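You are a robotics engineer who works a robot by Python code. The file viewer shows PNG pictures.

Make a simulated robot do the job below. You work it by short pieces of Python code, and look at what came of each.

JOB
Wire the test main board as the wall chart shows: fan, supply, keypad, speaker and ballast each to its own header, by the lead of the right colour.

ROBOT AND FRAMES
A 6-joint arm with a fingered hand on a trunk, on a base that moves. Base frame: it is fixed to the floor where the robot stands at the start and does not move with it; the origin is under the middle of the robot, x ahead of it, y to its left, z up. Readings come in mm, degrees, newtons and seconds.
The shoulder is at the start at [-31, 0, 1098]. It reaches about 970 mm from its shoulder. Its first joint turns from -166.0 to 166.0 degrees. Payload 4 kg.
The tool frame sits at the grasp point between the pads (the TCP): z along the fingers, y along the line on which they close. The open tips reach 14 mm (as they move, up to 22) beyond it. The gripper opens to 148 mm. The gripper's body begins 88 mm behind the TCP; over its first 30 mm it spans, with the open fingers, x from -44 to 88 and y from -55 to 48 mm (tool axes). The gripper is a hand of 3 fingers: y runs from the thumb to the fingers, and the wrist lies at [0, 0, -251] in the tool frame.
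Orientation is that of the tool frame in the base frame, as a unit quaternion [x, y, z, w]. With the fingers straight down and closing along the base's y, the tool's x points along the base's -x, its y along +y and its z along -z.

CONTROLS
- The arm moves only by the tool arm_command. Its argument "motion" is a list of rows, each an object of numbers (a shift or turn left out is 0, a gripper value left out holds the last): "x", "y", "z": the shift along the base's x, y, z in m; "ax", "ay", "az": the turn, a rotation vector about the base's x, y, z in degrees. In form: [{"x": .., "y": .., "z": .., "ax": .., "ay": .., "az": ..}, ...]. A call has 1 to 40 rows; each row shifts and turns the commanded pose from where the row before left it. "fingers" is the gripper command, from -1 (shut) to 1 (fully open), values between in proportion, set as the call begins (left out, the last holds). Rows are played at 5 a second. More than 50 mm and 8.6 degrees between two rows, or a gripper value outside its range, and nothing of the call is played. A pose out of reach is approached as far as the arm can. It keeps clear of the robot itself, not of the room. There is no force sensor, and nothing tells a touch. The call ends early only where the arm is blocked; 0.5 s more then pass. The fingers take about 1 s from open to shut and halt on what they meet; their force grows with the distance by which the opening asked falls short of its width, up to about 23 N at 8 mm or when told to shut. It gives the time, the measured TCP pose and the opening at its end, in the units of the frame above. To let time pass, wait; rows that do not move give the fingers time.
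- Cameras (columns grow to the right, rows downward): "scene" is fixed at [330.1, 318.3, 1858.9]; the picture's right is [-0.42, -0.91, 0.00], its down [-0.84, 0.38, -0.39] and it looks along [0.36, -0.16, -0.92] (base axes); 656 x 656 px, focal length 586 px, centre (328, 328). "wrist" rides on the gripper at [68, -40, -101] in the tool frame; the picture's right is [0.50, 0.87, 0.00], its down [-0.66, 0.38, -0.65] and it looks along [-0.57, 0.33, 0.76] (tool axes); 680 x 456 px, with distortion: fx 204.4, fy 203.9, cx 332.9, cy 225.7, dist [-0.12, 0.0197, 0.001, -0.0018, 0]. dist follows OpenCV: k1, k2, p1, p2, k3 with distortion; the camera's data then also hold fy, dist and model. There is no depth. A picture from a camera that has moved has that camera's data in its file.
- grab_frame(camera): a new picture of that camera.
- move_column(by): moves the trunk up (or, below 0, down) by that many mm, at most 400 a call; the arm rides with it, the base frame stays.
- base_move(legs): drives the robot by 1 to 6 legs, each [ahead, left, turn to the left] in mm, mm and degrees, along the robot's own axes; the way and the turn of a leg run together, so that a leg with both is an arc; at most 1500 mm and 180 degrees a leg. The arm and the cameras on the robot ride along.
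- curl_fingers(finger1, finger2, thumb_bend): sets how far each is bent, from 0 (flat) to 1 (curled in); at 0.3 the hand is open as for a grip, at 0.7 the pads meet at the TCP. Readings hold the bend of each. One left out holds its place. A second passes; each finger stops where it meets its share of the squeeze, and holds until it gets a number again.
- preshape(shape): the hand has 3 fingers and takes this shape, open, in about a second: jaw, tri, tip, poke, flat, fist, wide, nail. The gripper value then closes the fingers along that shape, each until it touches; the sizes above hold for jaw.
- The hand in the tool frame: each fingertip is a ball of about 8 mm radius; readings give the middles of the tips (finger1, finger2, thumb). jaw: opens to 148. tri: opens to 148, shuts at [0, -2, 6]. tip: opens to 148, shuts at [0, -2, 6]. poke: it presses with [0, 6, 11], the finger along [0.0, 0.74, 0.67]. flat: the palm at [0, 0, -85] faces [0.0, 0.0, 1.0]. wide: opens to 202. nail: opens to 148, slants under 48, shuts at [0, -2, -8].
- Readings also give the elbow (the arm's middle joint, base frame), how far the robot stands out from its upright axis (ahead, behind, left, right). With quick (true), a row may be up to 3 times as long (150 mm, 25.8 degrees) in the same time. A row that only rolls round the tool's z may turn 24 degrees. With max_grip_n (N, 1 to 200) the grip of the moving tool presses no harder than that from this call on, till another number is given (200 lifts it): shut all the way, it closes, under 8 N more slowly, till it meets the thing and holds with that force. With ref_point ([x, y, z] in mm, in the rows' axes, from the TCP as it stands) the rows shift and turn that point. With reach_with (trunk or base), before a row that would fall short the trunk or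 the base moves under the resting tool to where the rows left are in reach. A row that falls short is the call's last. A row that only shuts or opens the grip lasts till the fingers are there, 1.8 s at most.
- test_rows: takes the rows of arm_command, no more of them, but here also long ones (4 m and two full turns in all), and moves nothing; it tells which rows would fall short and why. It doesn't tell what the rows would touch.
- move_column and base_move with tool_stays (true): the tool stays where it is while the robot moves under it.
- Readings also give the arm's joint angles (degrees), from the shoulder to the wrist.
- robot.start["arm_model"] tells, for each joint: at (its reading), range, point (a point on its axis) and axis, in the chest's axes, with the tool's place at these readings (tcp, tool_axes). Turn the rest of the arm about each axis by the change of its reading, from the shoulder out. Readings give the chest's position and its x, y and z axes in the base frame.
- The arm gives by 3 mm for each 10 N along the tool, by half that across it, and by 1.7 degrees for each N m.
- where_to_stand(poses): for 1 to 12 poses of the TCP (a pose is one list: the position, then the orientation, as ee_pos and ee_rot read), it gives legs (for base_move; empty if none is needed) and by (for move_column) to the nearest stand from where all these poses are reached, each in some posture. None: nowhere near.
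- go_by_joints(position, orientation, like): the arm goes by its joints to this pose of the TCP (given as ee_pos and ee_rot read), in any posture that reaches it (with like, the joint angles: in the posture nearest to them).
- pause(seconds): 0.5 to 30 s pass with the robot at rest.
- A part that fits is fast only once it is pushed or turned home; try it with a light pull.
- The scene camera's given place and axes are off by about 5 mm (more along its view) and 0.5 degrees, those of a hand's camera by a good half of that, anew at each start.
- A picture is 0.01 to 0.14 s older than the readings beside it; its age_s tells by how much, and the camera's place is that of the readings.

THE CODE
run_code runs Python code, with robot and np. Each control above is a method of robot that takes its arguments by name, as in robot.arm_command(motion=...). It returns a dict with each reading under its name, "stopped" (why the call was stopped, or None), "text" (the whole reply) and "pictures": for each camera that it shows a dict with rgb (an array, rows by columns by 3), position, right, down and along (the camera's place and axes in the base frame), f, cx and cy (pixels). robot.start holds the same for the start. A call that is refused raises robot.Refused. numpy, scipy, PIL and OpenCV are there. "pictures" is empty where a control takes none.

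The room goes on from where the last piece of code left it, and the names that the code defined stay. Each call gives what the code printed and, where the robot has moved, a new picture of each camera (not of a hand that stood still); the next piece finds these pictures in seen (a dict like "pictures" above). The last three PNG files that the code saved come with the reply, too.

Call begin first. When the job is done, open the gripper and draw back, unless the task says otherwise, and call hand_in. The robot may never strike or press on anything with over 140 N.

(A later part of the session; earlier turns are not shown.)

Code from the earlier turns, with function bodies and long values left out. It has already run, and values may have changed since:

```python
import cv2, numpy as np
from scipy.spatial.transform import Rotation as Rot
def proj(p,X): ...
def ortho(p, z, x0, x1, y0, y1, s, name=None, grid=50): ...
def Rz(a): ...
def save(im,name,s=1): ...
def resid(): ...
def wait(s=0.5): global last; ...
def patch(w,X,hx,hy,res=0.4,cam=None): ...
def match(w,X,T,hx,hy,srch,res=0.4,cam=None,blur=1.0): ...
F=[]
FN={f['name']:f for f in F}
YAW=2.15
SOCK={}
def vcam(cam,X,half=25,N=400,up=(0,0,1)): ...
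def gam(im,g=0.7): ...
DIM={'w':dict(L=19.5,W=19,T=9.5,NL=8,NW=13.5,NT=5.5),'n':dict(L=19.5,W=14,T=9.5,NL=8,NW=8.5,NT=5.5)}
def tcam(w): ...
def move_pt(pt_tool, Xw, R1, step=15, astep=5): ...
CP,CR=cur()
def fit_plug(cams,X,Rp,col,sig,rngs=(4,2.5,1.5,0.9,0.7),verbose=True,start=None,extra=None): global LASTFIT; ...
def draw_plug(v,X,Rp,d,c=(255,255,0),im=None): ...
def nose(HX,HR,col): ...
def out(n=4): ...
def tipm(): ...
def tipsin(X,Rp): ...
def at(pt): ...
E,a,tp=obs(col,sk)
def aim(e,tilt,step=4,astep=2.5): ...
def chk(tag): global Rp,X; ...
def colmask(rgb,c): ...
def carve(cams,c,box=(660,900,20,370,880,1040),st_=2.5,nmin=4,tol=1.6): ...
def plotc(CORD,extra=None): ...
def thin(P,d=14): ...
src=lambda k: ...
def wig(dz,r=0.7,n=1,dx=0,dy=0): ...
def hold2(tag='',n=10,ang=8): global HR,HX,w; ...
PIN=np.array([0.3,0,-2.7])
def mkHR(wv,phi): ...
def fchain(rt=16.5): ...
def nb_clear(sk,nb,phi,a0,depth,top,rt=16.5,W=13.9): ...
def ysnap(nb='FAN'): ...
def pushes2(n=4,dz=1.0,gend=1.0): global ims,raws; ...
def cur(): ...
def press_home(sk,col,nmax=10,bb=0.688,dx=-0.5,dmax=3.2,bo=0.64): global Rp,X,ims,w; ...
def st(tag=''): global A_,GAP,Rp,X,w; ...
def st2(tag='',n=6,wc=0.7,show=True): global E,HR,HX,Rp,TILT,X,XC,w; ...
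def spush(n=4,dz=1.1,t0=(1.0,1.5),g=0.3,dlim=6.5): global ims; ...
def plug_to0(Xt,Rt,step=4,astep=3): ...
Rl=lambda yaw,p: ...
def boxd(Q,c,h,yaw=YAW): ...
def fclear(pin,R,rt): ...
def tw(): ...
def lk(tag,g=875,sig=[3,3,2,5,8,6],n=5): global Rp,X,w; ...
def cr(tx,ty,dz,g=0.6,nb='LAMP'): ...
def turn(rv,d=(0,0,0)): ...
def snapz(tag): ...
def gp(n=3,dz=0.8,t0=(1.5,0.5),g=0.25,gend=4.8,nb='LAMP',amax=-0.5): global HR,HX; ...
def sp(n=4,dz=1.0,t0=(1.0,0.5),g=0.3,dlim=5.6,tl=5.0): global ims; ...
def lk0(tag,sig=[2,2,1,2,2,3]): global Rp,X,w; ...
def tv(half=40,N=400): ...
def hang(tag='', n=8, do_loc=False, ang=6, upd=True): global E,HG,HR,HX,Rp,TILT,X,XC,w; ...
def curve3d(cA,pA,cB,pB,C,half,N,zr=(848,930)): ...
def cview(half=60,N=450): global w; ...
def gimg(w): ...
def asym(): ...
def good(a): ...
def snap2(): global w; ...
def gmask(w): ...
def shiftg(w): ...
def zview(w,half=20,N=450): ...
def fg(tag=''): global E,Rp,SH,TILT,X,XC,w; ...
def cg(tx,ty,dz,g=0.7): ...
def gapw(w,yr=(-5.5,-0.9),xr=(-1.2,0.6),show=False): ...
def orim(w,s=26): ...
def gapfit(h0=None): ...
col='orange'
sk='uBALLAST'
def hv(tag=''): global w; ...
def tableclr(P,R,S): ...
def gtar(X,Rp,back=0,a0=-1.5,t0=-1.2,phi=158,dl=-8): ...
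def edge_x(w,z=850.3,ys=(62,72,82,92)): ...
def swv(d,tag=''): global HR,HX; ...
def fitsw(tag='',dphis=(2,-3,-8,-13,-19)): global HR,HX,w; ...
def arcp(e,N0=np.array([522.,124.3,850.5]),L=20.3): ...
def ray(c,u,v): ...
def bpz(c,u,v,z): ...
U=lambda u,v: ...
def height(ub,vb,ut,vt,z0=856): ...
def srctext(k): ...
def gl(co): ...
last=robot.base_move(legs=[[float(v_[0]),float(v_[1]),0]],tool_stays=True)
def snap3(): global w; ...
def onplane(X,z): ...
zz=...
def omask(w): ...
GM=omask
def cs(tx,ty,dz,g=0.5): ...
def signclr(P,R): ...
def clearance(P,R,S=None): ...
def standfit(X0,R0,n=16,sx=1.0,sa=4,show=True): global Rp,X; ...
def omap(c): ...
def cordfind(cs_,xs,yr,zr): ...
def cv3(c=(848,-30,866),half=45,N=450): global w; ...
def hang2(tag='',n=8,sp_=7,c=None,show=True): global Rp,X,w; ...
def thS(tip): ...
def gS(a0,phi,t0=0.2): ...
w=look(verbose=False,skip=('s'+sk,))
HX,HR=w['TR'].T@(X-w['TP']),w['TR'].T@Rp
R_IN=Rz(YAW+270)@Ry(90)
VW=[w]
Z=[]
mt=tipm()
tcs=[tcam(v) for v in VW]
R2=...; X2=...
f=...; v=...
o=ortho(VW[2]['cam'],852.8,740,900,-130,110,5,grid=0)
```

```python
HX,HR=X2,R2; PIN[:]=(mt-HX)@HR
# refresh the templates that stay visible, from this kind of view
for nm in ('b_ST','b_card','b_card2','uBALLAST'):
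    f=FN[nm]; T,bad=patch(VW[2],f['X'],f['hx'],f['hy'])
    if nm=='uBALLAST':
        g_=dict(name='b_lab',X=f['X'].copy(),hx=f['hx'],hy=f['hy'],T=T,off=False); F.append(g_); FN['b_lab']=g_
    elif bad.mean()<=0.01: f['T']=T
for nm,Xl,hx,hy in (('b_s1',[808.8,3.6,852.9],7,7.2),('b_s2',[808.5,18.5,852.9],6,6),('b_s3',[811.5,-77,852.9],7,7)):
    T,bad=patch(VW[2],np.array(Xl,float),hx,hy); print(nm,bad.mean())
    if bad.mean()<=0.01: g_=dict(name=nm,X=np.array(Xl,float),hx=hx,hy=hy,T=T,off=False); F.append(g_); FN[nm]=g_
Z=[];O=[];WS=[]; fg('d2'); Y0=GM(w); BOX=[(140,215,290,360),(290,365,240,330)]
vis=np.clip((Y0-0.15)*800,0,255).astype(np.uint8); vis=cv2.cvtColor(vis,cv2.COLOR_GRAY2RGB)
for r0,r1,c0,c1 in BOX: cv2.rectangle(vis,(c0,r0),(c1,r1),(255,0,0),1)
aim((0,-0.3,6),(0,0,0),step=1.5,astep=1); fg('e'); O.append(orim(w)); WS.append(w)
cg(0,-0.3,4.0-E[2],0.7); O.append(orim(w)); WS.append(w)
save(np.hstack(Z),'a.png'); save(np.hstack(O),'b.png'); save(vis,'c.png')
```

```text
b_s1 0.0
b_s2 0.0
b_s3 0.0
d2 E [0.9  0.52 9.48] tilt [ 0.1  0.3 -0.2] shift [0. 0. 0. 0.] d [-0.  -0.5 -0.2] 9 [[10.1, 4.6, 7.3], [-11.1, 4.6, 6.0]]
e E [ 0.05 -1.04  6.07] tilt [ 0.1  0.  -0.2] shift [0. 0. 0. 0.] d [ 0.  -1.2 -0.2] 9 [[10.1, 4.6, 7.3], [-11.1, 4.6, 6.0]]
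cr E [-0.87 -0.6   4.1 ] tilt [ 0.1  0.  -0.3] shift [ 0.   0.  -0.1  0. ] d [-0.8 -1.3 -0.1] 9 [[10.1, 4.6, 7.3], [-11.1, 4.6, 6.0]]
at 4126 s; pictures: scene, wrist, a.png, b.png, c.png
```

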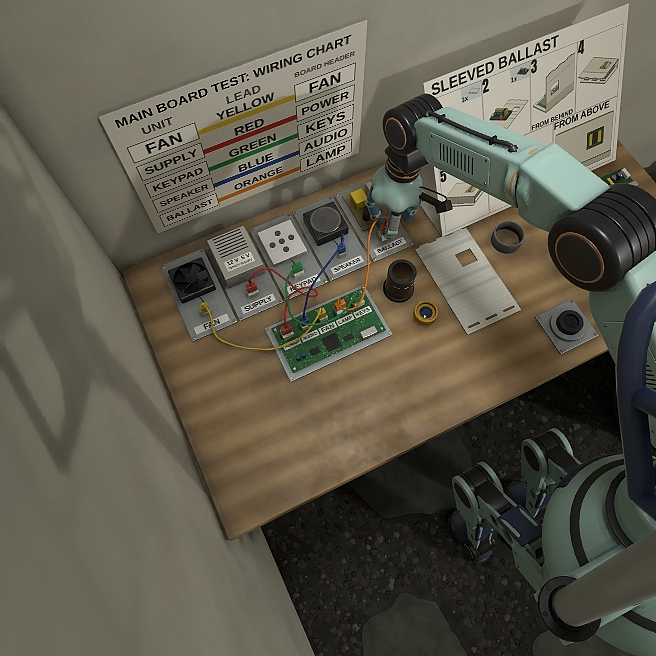

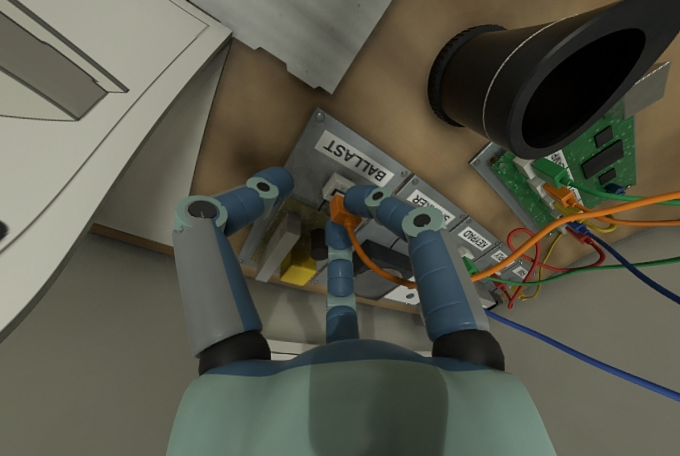

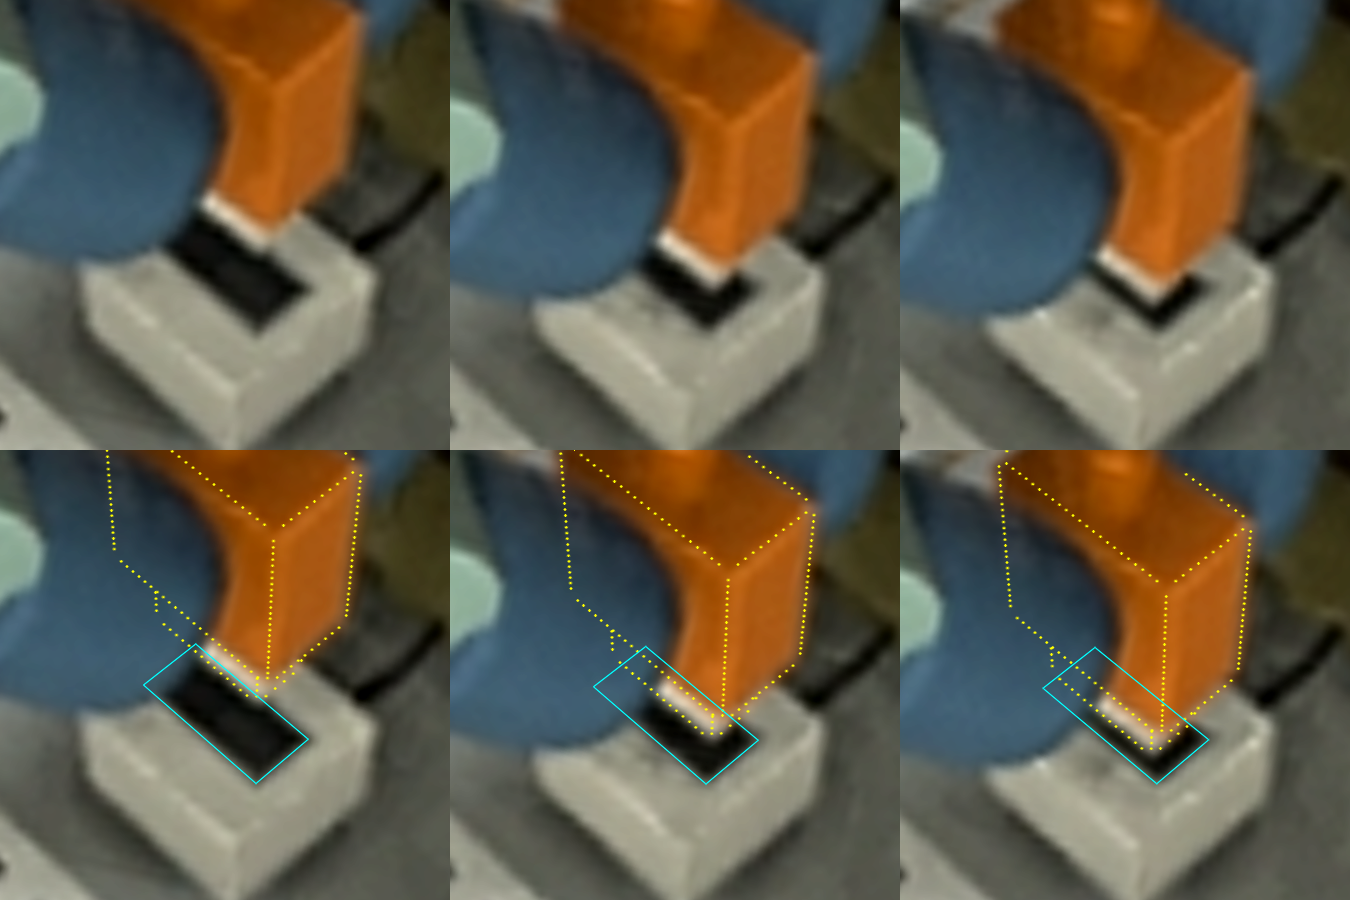

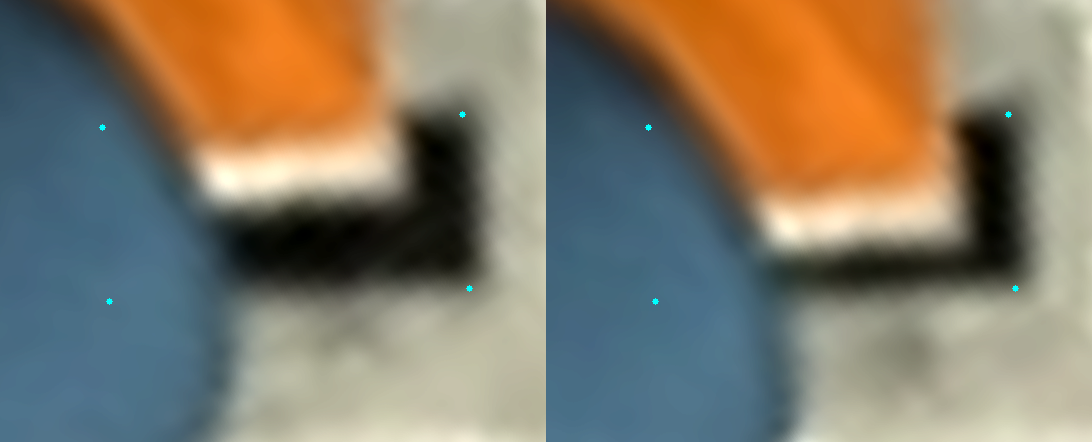

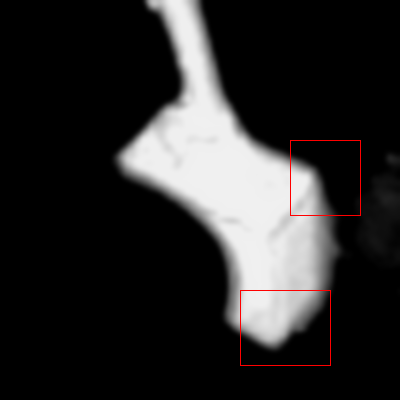

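```python
Z=[];O=[];WS=[]
print((w['cam']['position']-SOCK[sk]).round(0))
cs(0.05,-0.4,-0.5,0.8)
for i in range(4):
    if np.abs(SH).max()>0.25: break
    ok=abs(E[0]-0.05)<0.4 and abs(E[1]+0.4)<0.45
    if E[2]<2.3 and ok: break
    cs(0.05,-0.4,-0.8 if (E[2]>2.3) else 0,0.6)
save(np.hstack(Z[-4:]),'a.png'); save(np.vstack(O),'b.png')
```

```text
[-62. -67. 130.]
cr E [ 0.07 -1.06  3.96] tilt [ 0.1 -0.  -0.2] shift [0. 0. 0. 0.] d [-0.6 -2.   0.3] 9 [[10.1, 4.6, 7.3], [-11.1, 4.6, 6.0]]
cr E [ 0.53 -0.12  2.89] tilt [ 0.1 -0.  -0.2] shift [ 0.  -0.1 -0.1  0. ] d [-0.2 -1.4 -0. ] 9 [[10.1, 4.6, 7.3], [-11.1, 4.6, 6.0]]
cr E [ 0.52 -1.18  2.34] tilt [ 0.1  0.  -0.2] shift [ 0.1 -0.2 -0.2  0.2] d [ 0.2 -2.3  0.3] 9 [[9.8, 5.7, 6.2], [-9.8, 5.4, 6.0]]
cr E [ 0.38 -1.2   1.76] tilt [ 0.1  0.  -0.2] shift [ 0.1 -0.3 -0.2  0. ] d [ 0.3 -2.8  0.5] 9 [[9.8, 5.7, 6.2], [-9.8, 5.4, 6.0]]
at 4130 s; pictures: scene, wrist, a.png, b.png
```

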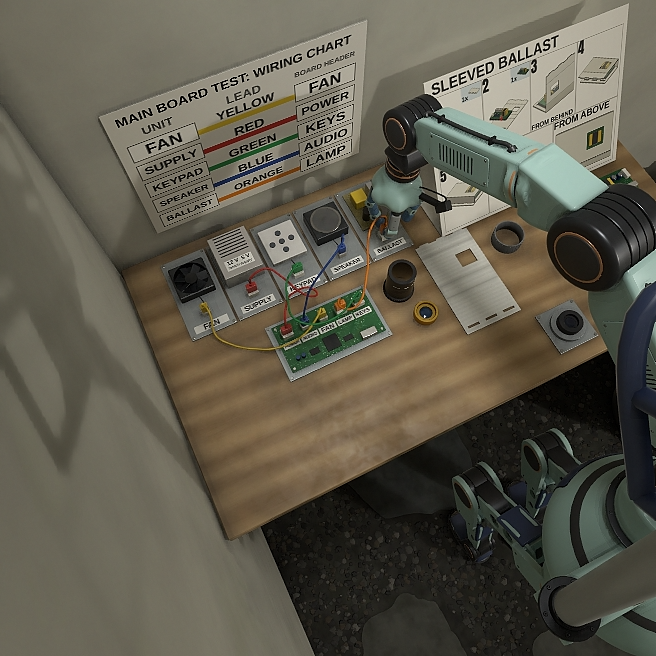

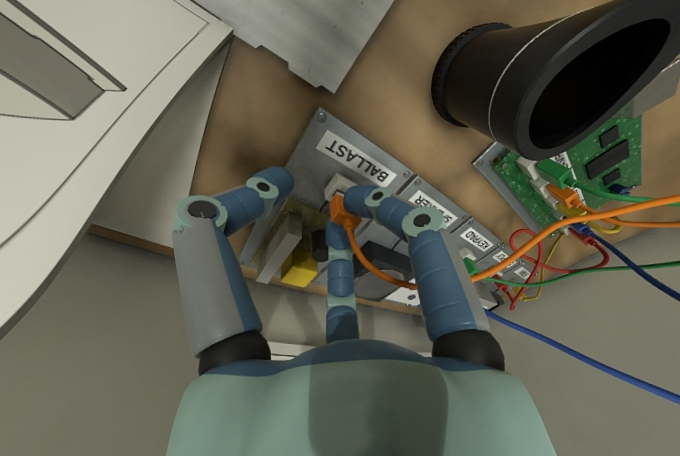

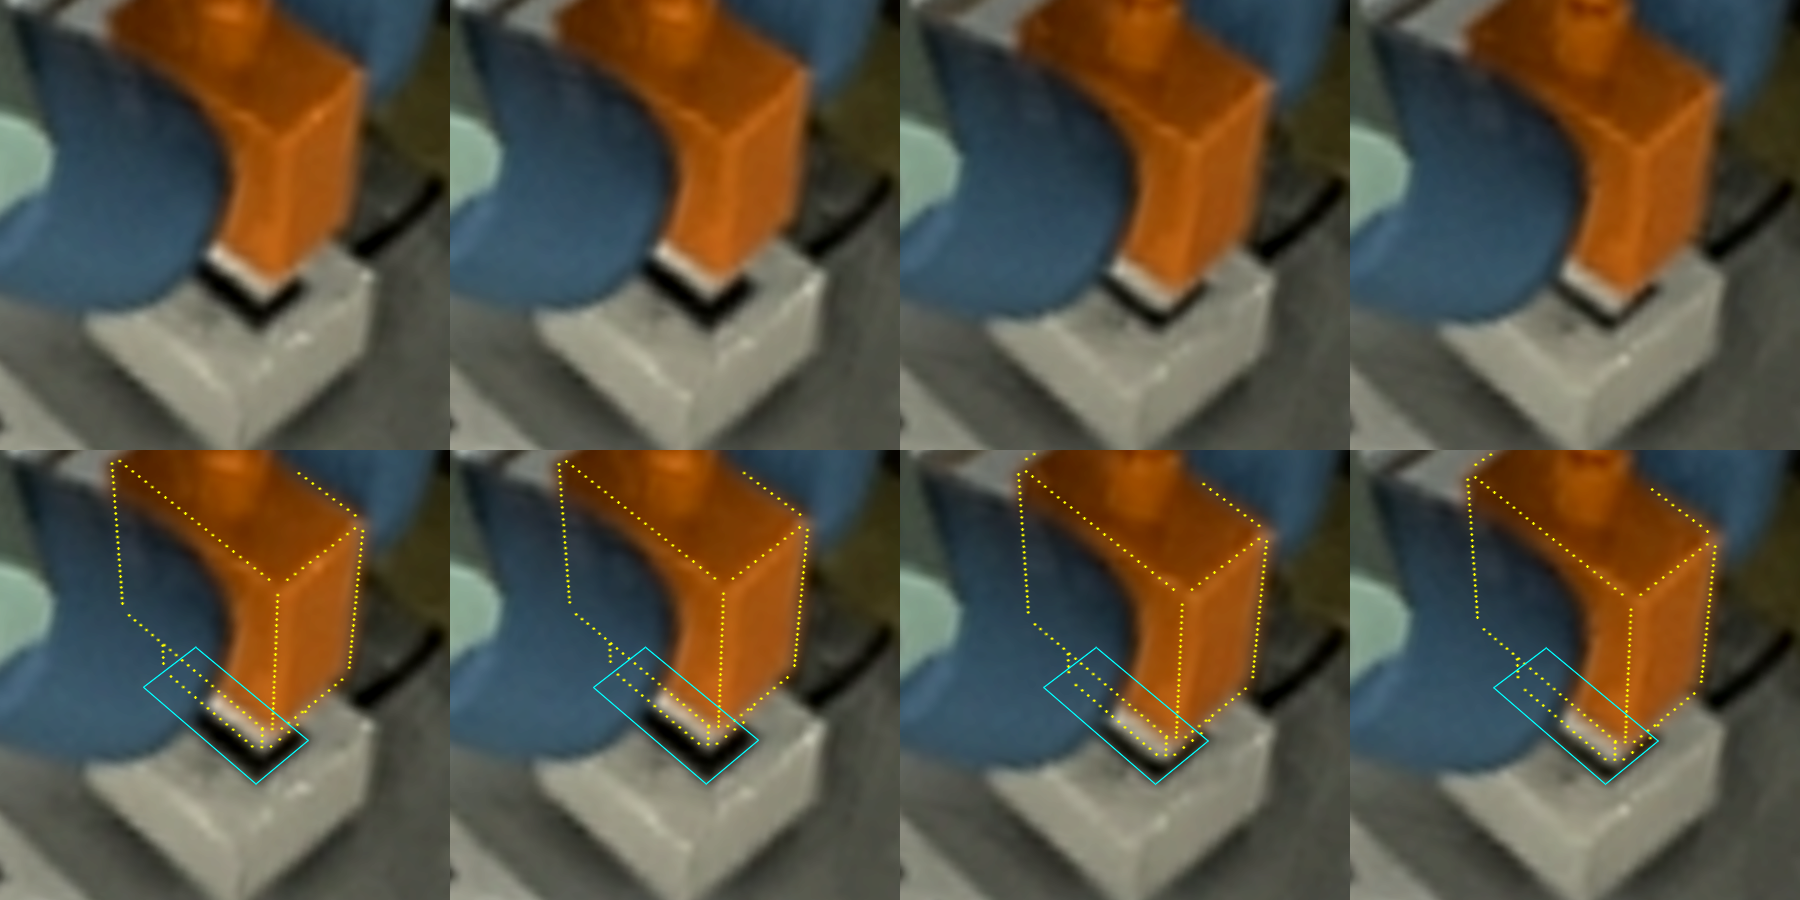

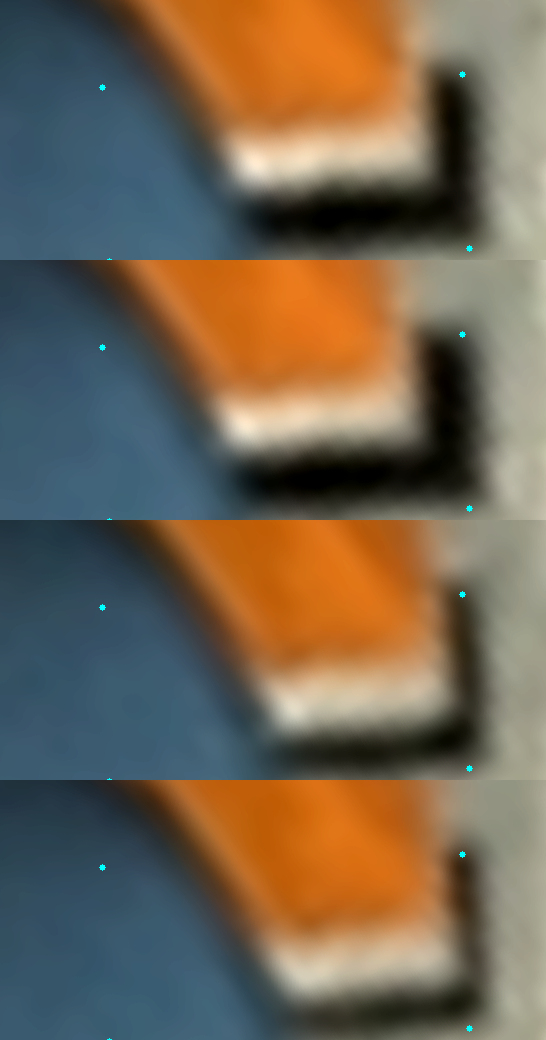

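```python
def inhand(tag=''):
    mt_=HX+HR@PIN
    X2,R2=fit_plug(tcam(w),HX,HR,col,[2,2,2,4,5,4],rngs=(1.5,1,0.7,0.6),verbose=False,extra=lambda X,R:np.r_[((mt_-X)@R-PIN)/[0.7,0.15,0.4]])
    X_,R_=at(X2),w['TR']@R2; N=X_+R_[:,0]*17.68
    print('     fit',tag,'E',(Rz(-YAW)@(N-SOCK[sk])).round(2),'tilt',Rot.from_matrix(R_@R_IN.T).as_rotvec(degrees=True).round(1),'pin',((mt_-X2)@R2).round(2),LASTFIT['inl'])
    return X2,R2
wl=w
for v in WS:
    w=v; inhand()
w=wl; Z=[Z[-1]]; O=[O[-1]]
cs(0.0,-0.4,0,0.7); inhand()
save(np.hstack(Z[-4:]),'a.png'); save(np.vstack(O),'b.png')
```

```text
fit  E [ 0.14 -1.16  3.8 ] tilt [-0.3 -0.2  0.7] pin [-1.66  0.05 -0.29] 66
     fit  E [ 0.59 -0.12  2.76] tilt [-0.  -0.2  0.5] pin [-1.63  0.05 -0.29] 65
     fit  E [-0.29 -1.26  2.37] tilt [-0.4  2.4  0.6] pin [-1.5   0.05 -0.28] 76
     fit  E [-0.37 -1.42  1.9 ] tilt [-0.8  2.3  0.5] pin [-1.38  0.04 -0.3 ] 72
cr E [-0.48 -0.81  1.24] tilt [ 0.1  0.  -0.2] shift [ 0.1 -0.6  0.1 -0.3] d [-0.3 -2.9 -0. ] 8 [[9.8, 5.7, 6.2], [-9.8, 5.4, 6.0]]
     fit  E [-0.51 -1.57  1.4 ] tilt [-1.9  0.3  2.6] pin [-1.37 -0.   -0.43] 61
at 4131 s; pictures: scene, wrist, a.png, b.png
```

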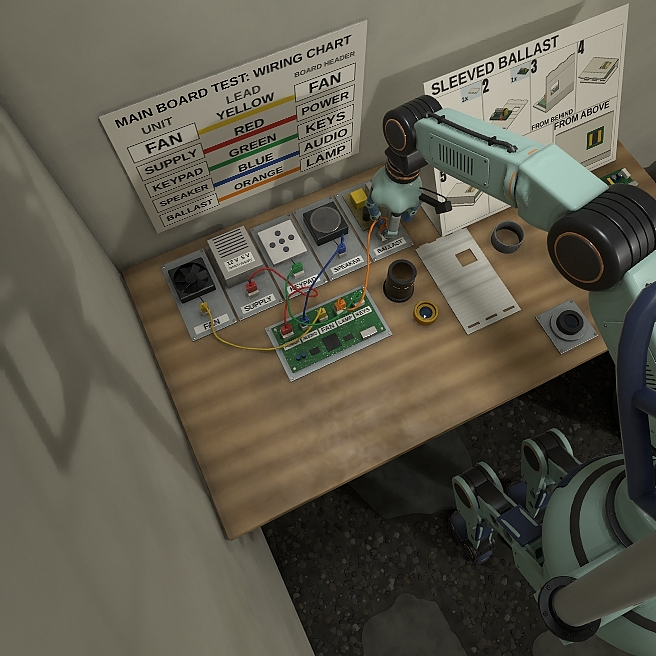

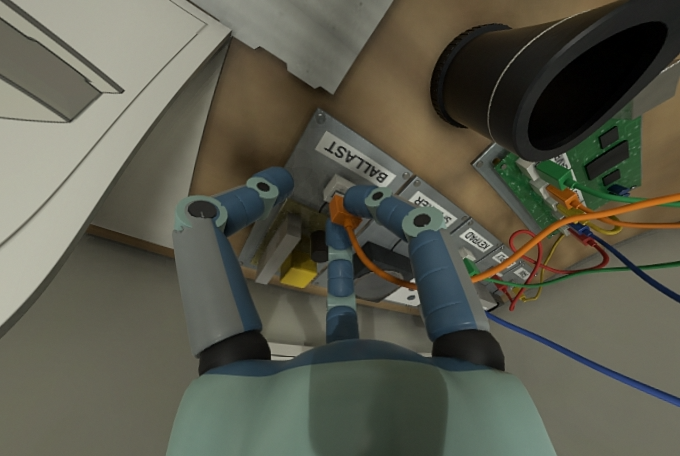

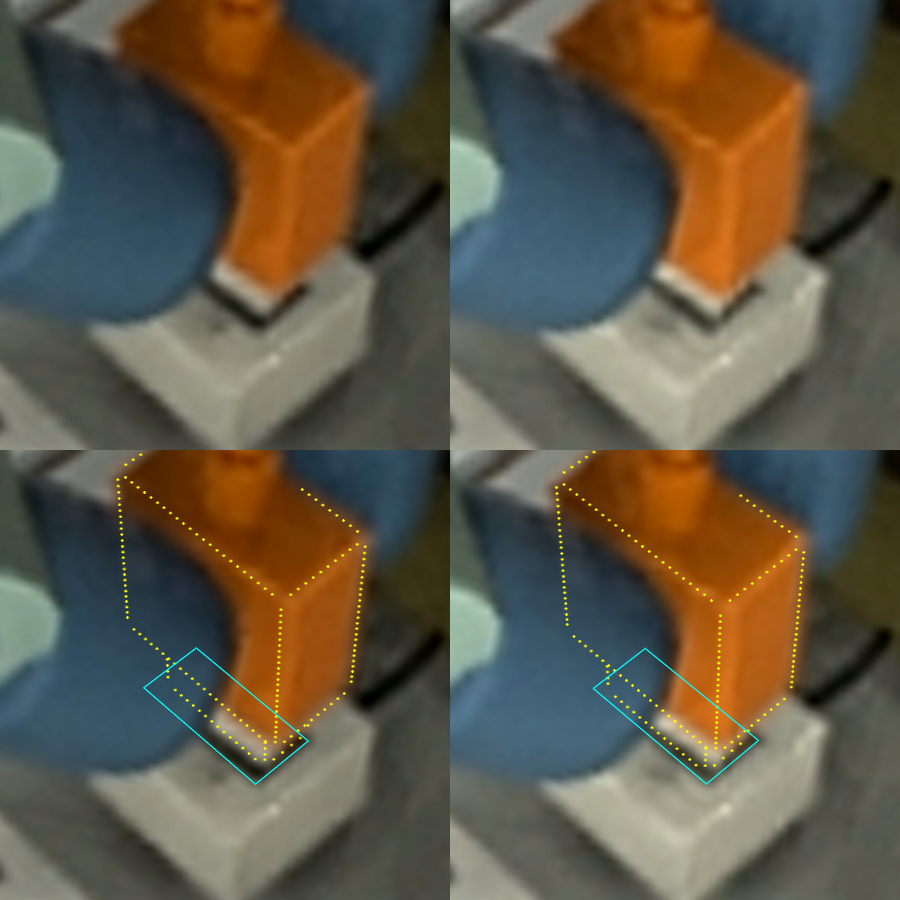

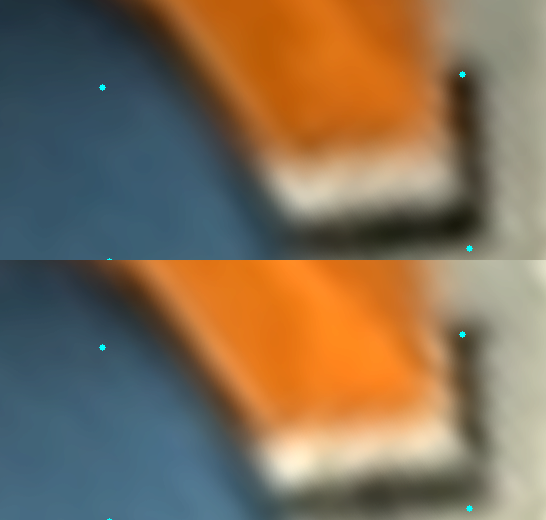

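```python
Z=[Z[-1]]; O=[O[-1]]; WS=[w]
cs(-0.75,-1.4,-0.5,0.7); inhand()
if np.abs(SH).max()<0.85:
    cs(-0.75,-1.4,-0.7,0.6); inhand()
save(np.hstack(Z[-4:]),'a.png'); save(np.vstack(O),'b.png')
```

```text
cr E [-0.48 -0.81  1.23] tilt [ 0.1  0.  -0.2] shift [ 0.1 -0.6  0.1 -0.3] d [-0.1 -2.5  0.4] 8 [[9.8, 5.7, 6.2], [-9.8, 5.4, 6.0]]
     fit  E [-0.51 -1.57  1.45] tilt [-1.9  0.3  2.4] pin [-1.31 -0.01 -0.46] 58
cr E [-0.94 -0.14  0.48] tilt [ 0.1  0.  -0.3] shift [ 0.  -0.8  0.6 -0.6] d [-0.4 -1.5  0.4] 8 [[9.8, 5.7, 6.2], [-11.1, 4.9, 6.3]]
     fit  E [-0.64 -1.34  0.59] tilt [-3.2 -0.5  6. ] pin [-1.45  0.   -0.44] 67
at 4133 s; pictures: scene, wrist, a.png, b.png
```

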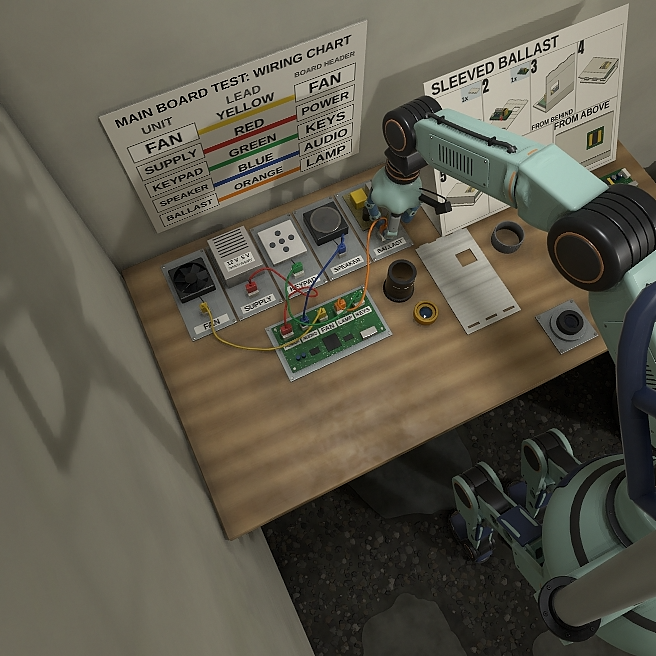

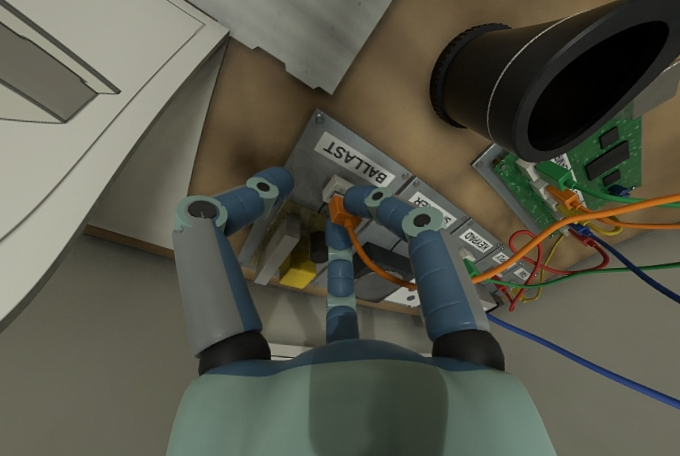

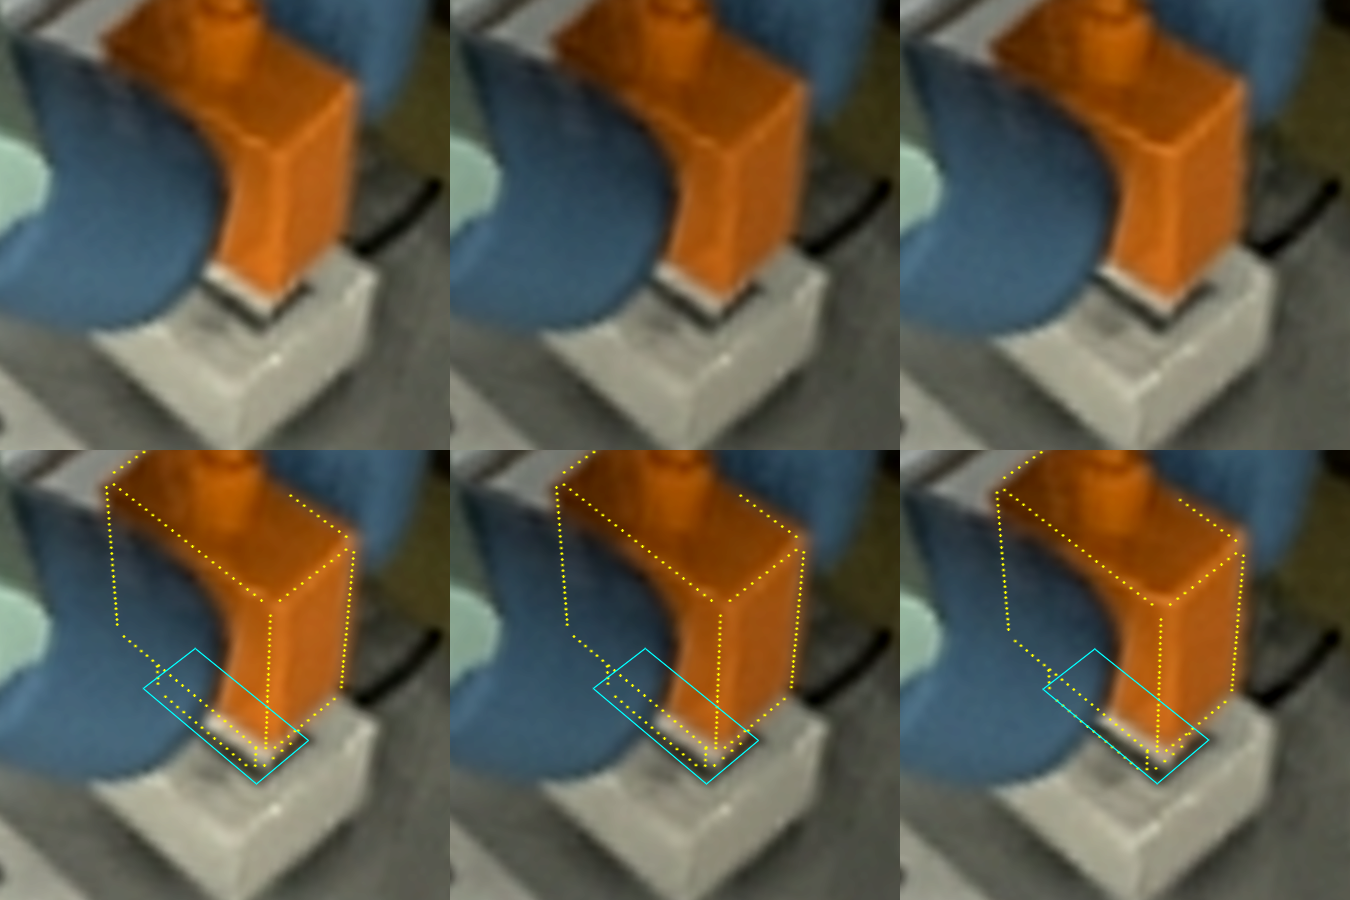

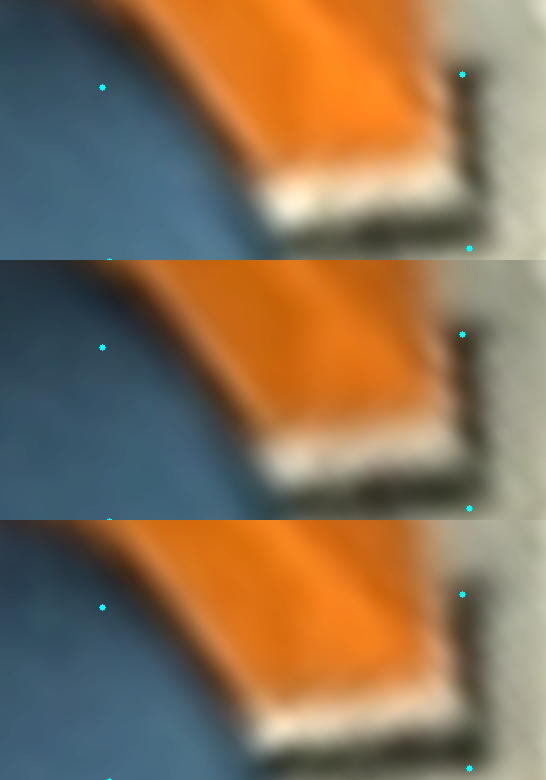

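```python
ims=[];raws=[]
for v_ in [VW[3]]+WS:
    w=v_; X2,R2=inhand()
    v=vcam(tcam(w),[0,6,6],26,440,(0,0,-1)); v['rgb']=gam(v['rgb'],0.7); raws.append(v['rgb'].copy()); ims.append(draw_plug(v,X2,R2,DIM['S']))
w=WS[-1]
out(4); print(last['fingertips'],last['bend'],resid().round(2),last['joint angles'])
```

```text
fit  E [0.89 0.54 9.68] tilt [ 0.3  0.2 -0.6] pin [-1.43  0.02 -0.36] 76
     fit  E [-0.51 -1.57  1.4 ] tilt [-1.9  0.3  2.6] pin [-1.37 -0.   -0.43] 61
     fit  E [-0.51 -1.57  1.45] tilt [-1.9  0.3  2.4] pin [-1.31 -0.01 -0.46] 58
     fit  E [-0.64 -1.34  0.59] tilt [-3.2 -0.5  6. ] pin [-1.45  0.   -0.44] 67
[[9.8, 5.7, 6.2], [-11.1, 4.9, 6.3], [-0.8, -42.2, 4.3]] [0.68, 0.68, 0.48] [-2.08  2.17 -0.21  0.07 -0.08 -0.15] [-11.9, 40.7, 0.0, 62.5, 4.1, 67.1, -84.3]
at 4133 s; pictures: a.png
```

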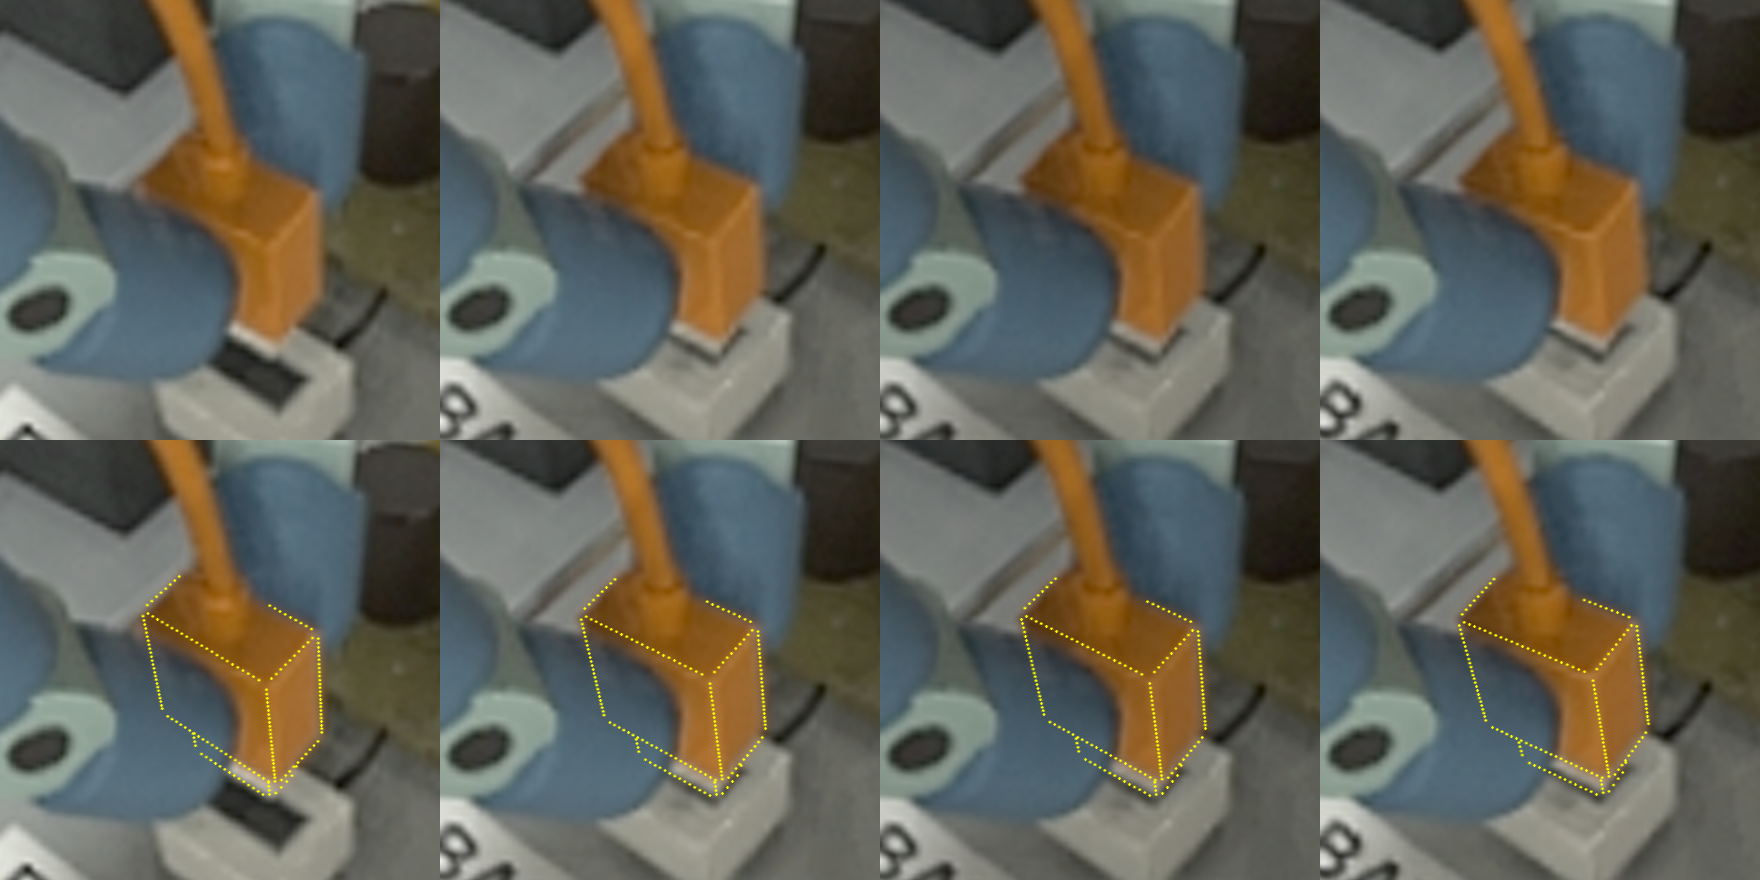

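```python
def tview(v_,N=800,half=17):
    v=vcam(tcam(v_),[0,6,6],half,N,(0,0,-1)); return gam(v['rgb'],0.7)
A=[tview(v_) for v_ in (VW[3],WS[-1])]
def grid(a,s=50):
    a=a.copy()
    for i in range(0,a.shape[0],s):
        for j in range(0,a.shape[1],s): cv2.circle(a,(j,i),2,(0,255,255) if (i%(2*s) or j%(2*s)) else (255,255,255),-1)
    return a
save(np.hstack([grid(a) for a in A]),'a.png')
def om(a):
    f=a.astype(np.float32); return np.clip(((f[...,0]-f[...,2])/(f.sum(2)+30)-0.05)*4,0,1)
B=np.stack([om(A[0]),om(A[1]),om(A[1])],-1)*255
g0,g1=[cv2.cvtColor(a,cv2.COLOR_RGB2GRAY).astype(np.float32) for a in A]
C=np.clip(np.stack([g0,g1,g1],-1)*1.5,0,255)
save(np.hstack([B,C]).astype(np.uint8),'b.png')
```

```text
at 4133 s; pictures: a.png, b.png
```

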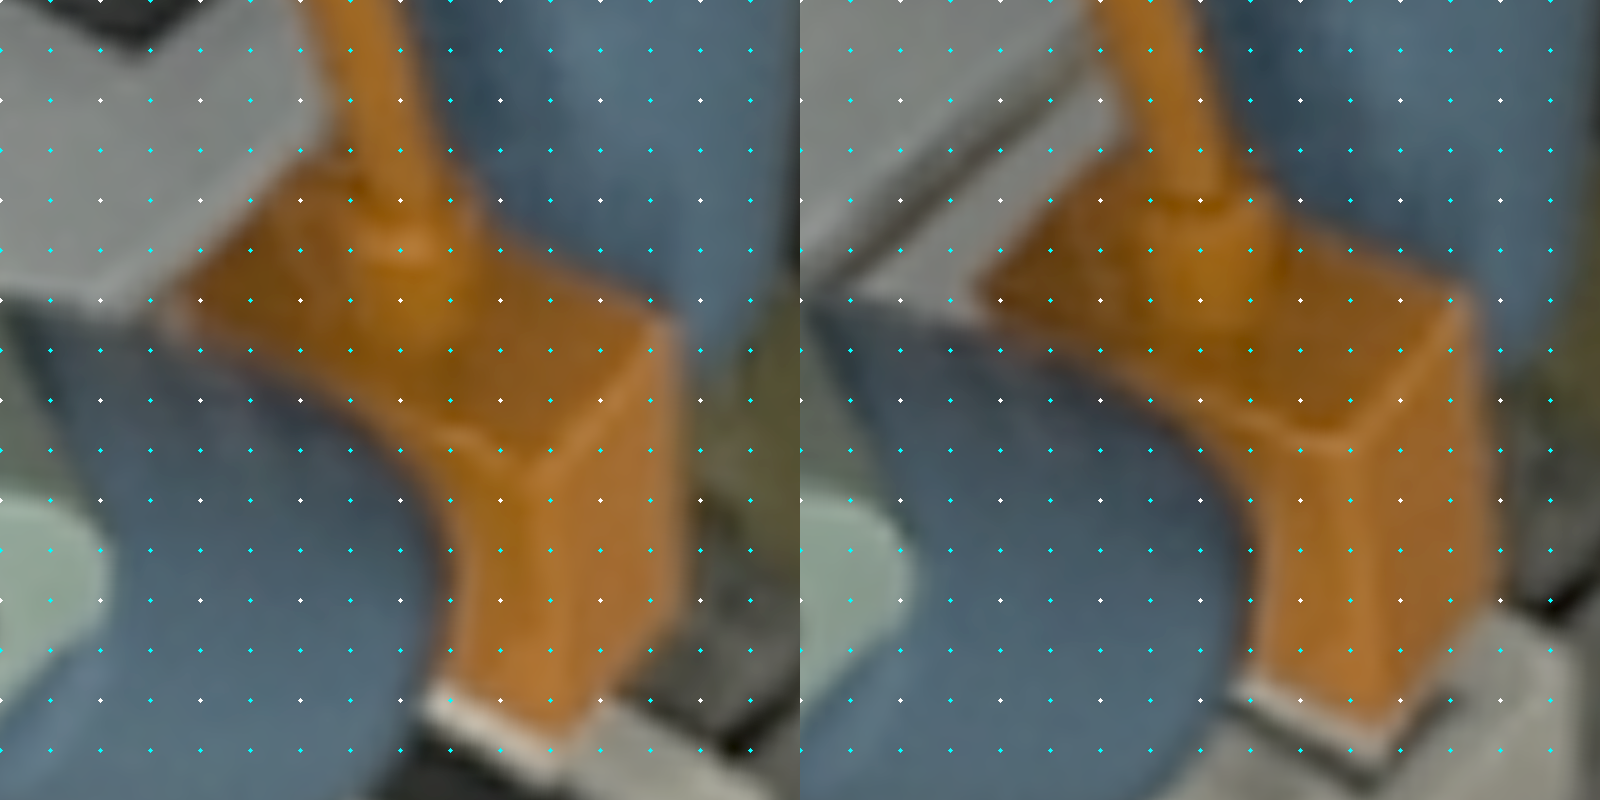

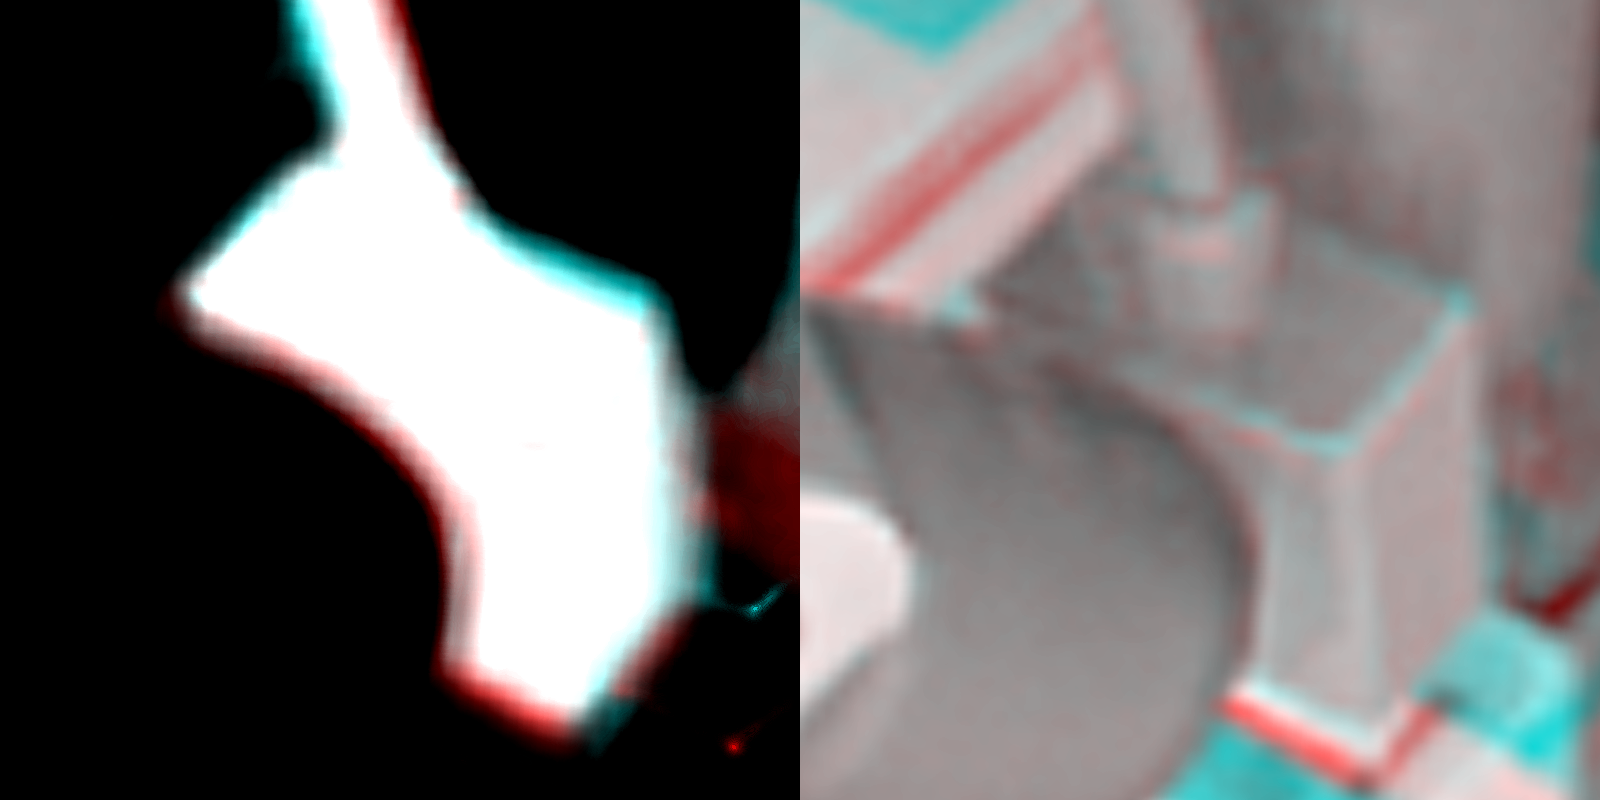

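```python
WR=np.array([0,0,-251.])
def wshift(dx,dy):
    d_=Rz(YAW)@[dx,dy,0]; arm=CR@(nose(HX,HR,col)-WR); rv=np.cross(arm,d_)/(arm@arm)
    move_pt(WR,CP+CR@WR,Rot.from_rotvec(rv).as_matrix()@CR,step=5,astep=2); wait()
def ws(tx,ty,g=1.0):
    wshift(g*(tx-E[0]),g*(ty-E[1])); fg('wr'); O.append(orim(w)[40:300]); WS.append(w); print('     ',last['joint angles']); return inhand()
Z=[Z[-1]]; O=[O[-1]]; WS=[w]
ws(-0.25,-1.25,0.8)
if abs(E[0]+0.25)>0.3 or abs(E[1]+1.25)>0.35: ws(-0.25,-1.25,0.8)
save(np.hstack(Z[-4:]),'a.png'); save(np.vstack(O),'b.png')
```

```text
wr E [ 0.06 -0.78  0.18] tilt [-0.1 -0.1 -0.3] shift [-0.1 -0.8  0.  -0.3] d [ 0.  -1.3  0.2] 8 [[9.8, 5.7, 6.2], [-9.6, 6.4, 6.0]]
      [-12.0, 40.5, 0.0, 62.9, 3.8, 66.5, -84.2]
     fit  E [-0.34 -1.33  0.54] tilt [-2.   1.2  1.5] pin [-1.17  0.01 -0.27] 65
wr E [ 0.42 -1.07 -0.03] tilt [-0.1 -0.1 -0.3] shift [-0.3 -0.7 -0.4 -0.2] d [ 0.6 -1.2  0. ] 8 [[9.8, 5.7, 6.2], [-9.6, 6.4, 6.0]]
      [-11.9, 40.6, 0.0, 62.7, 3.9, 66.7, -84.2]
     fit  E [-0.22 -1.28  0.21] tilt [-1.8  1.7  0.7] pin [-1.29  0.06 -0.01] 70
at 4135 s; pictures: scene, wrist, a.png, b.png
```

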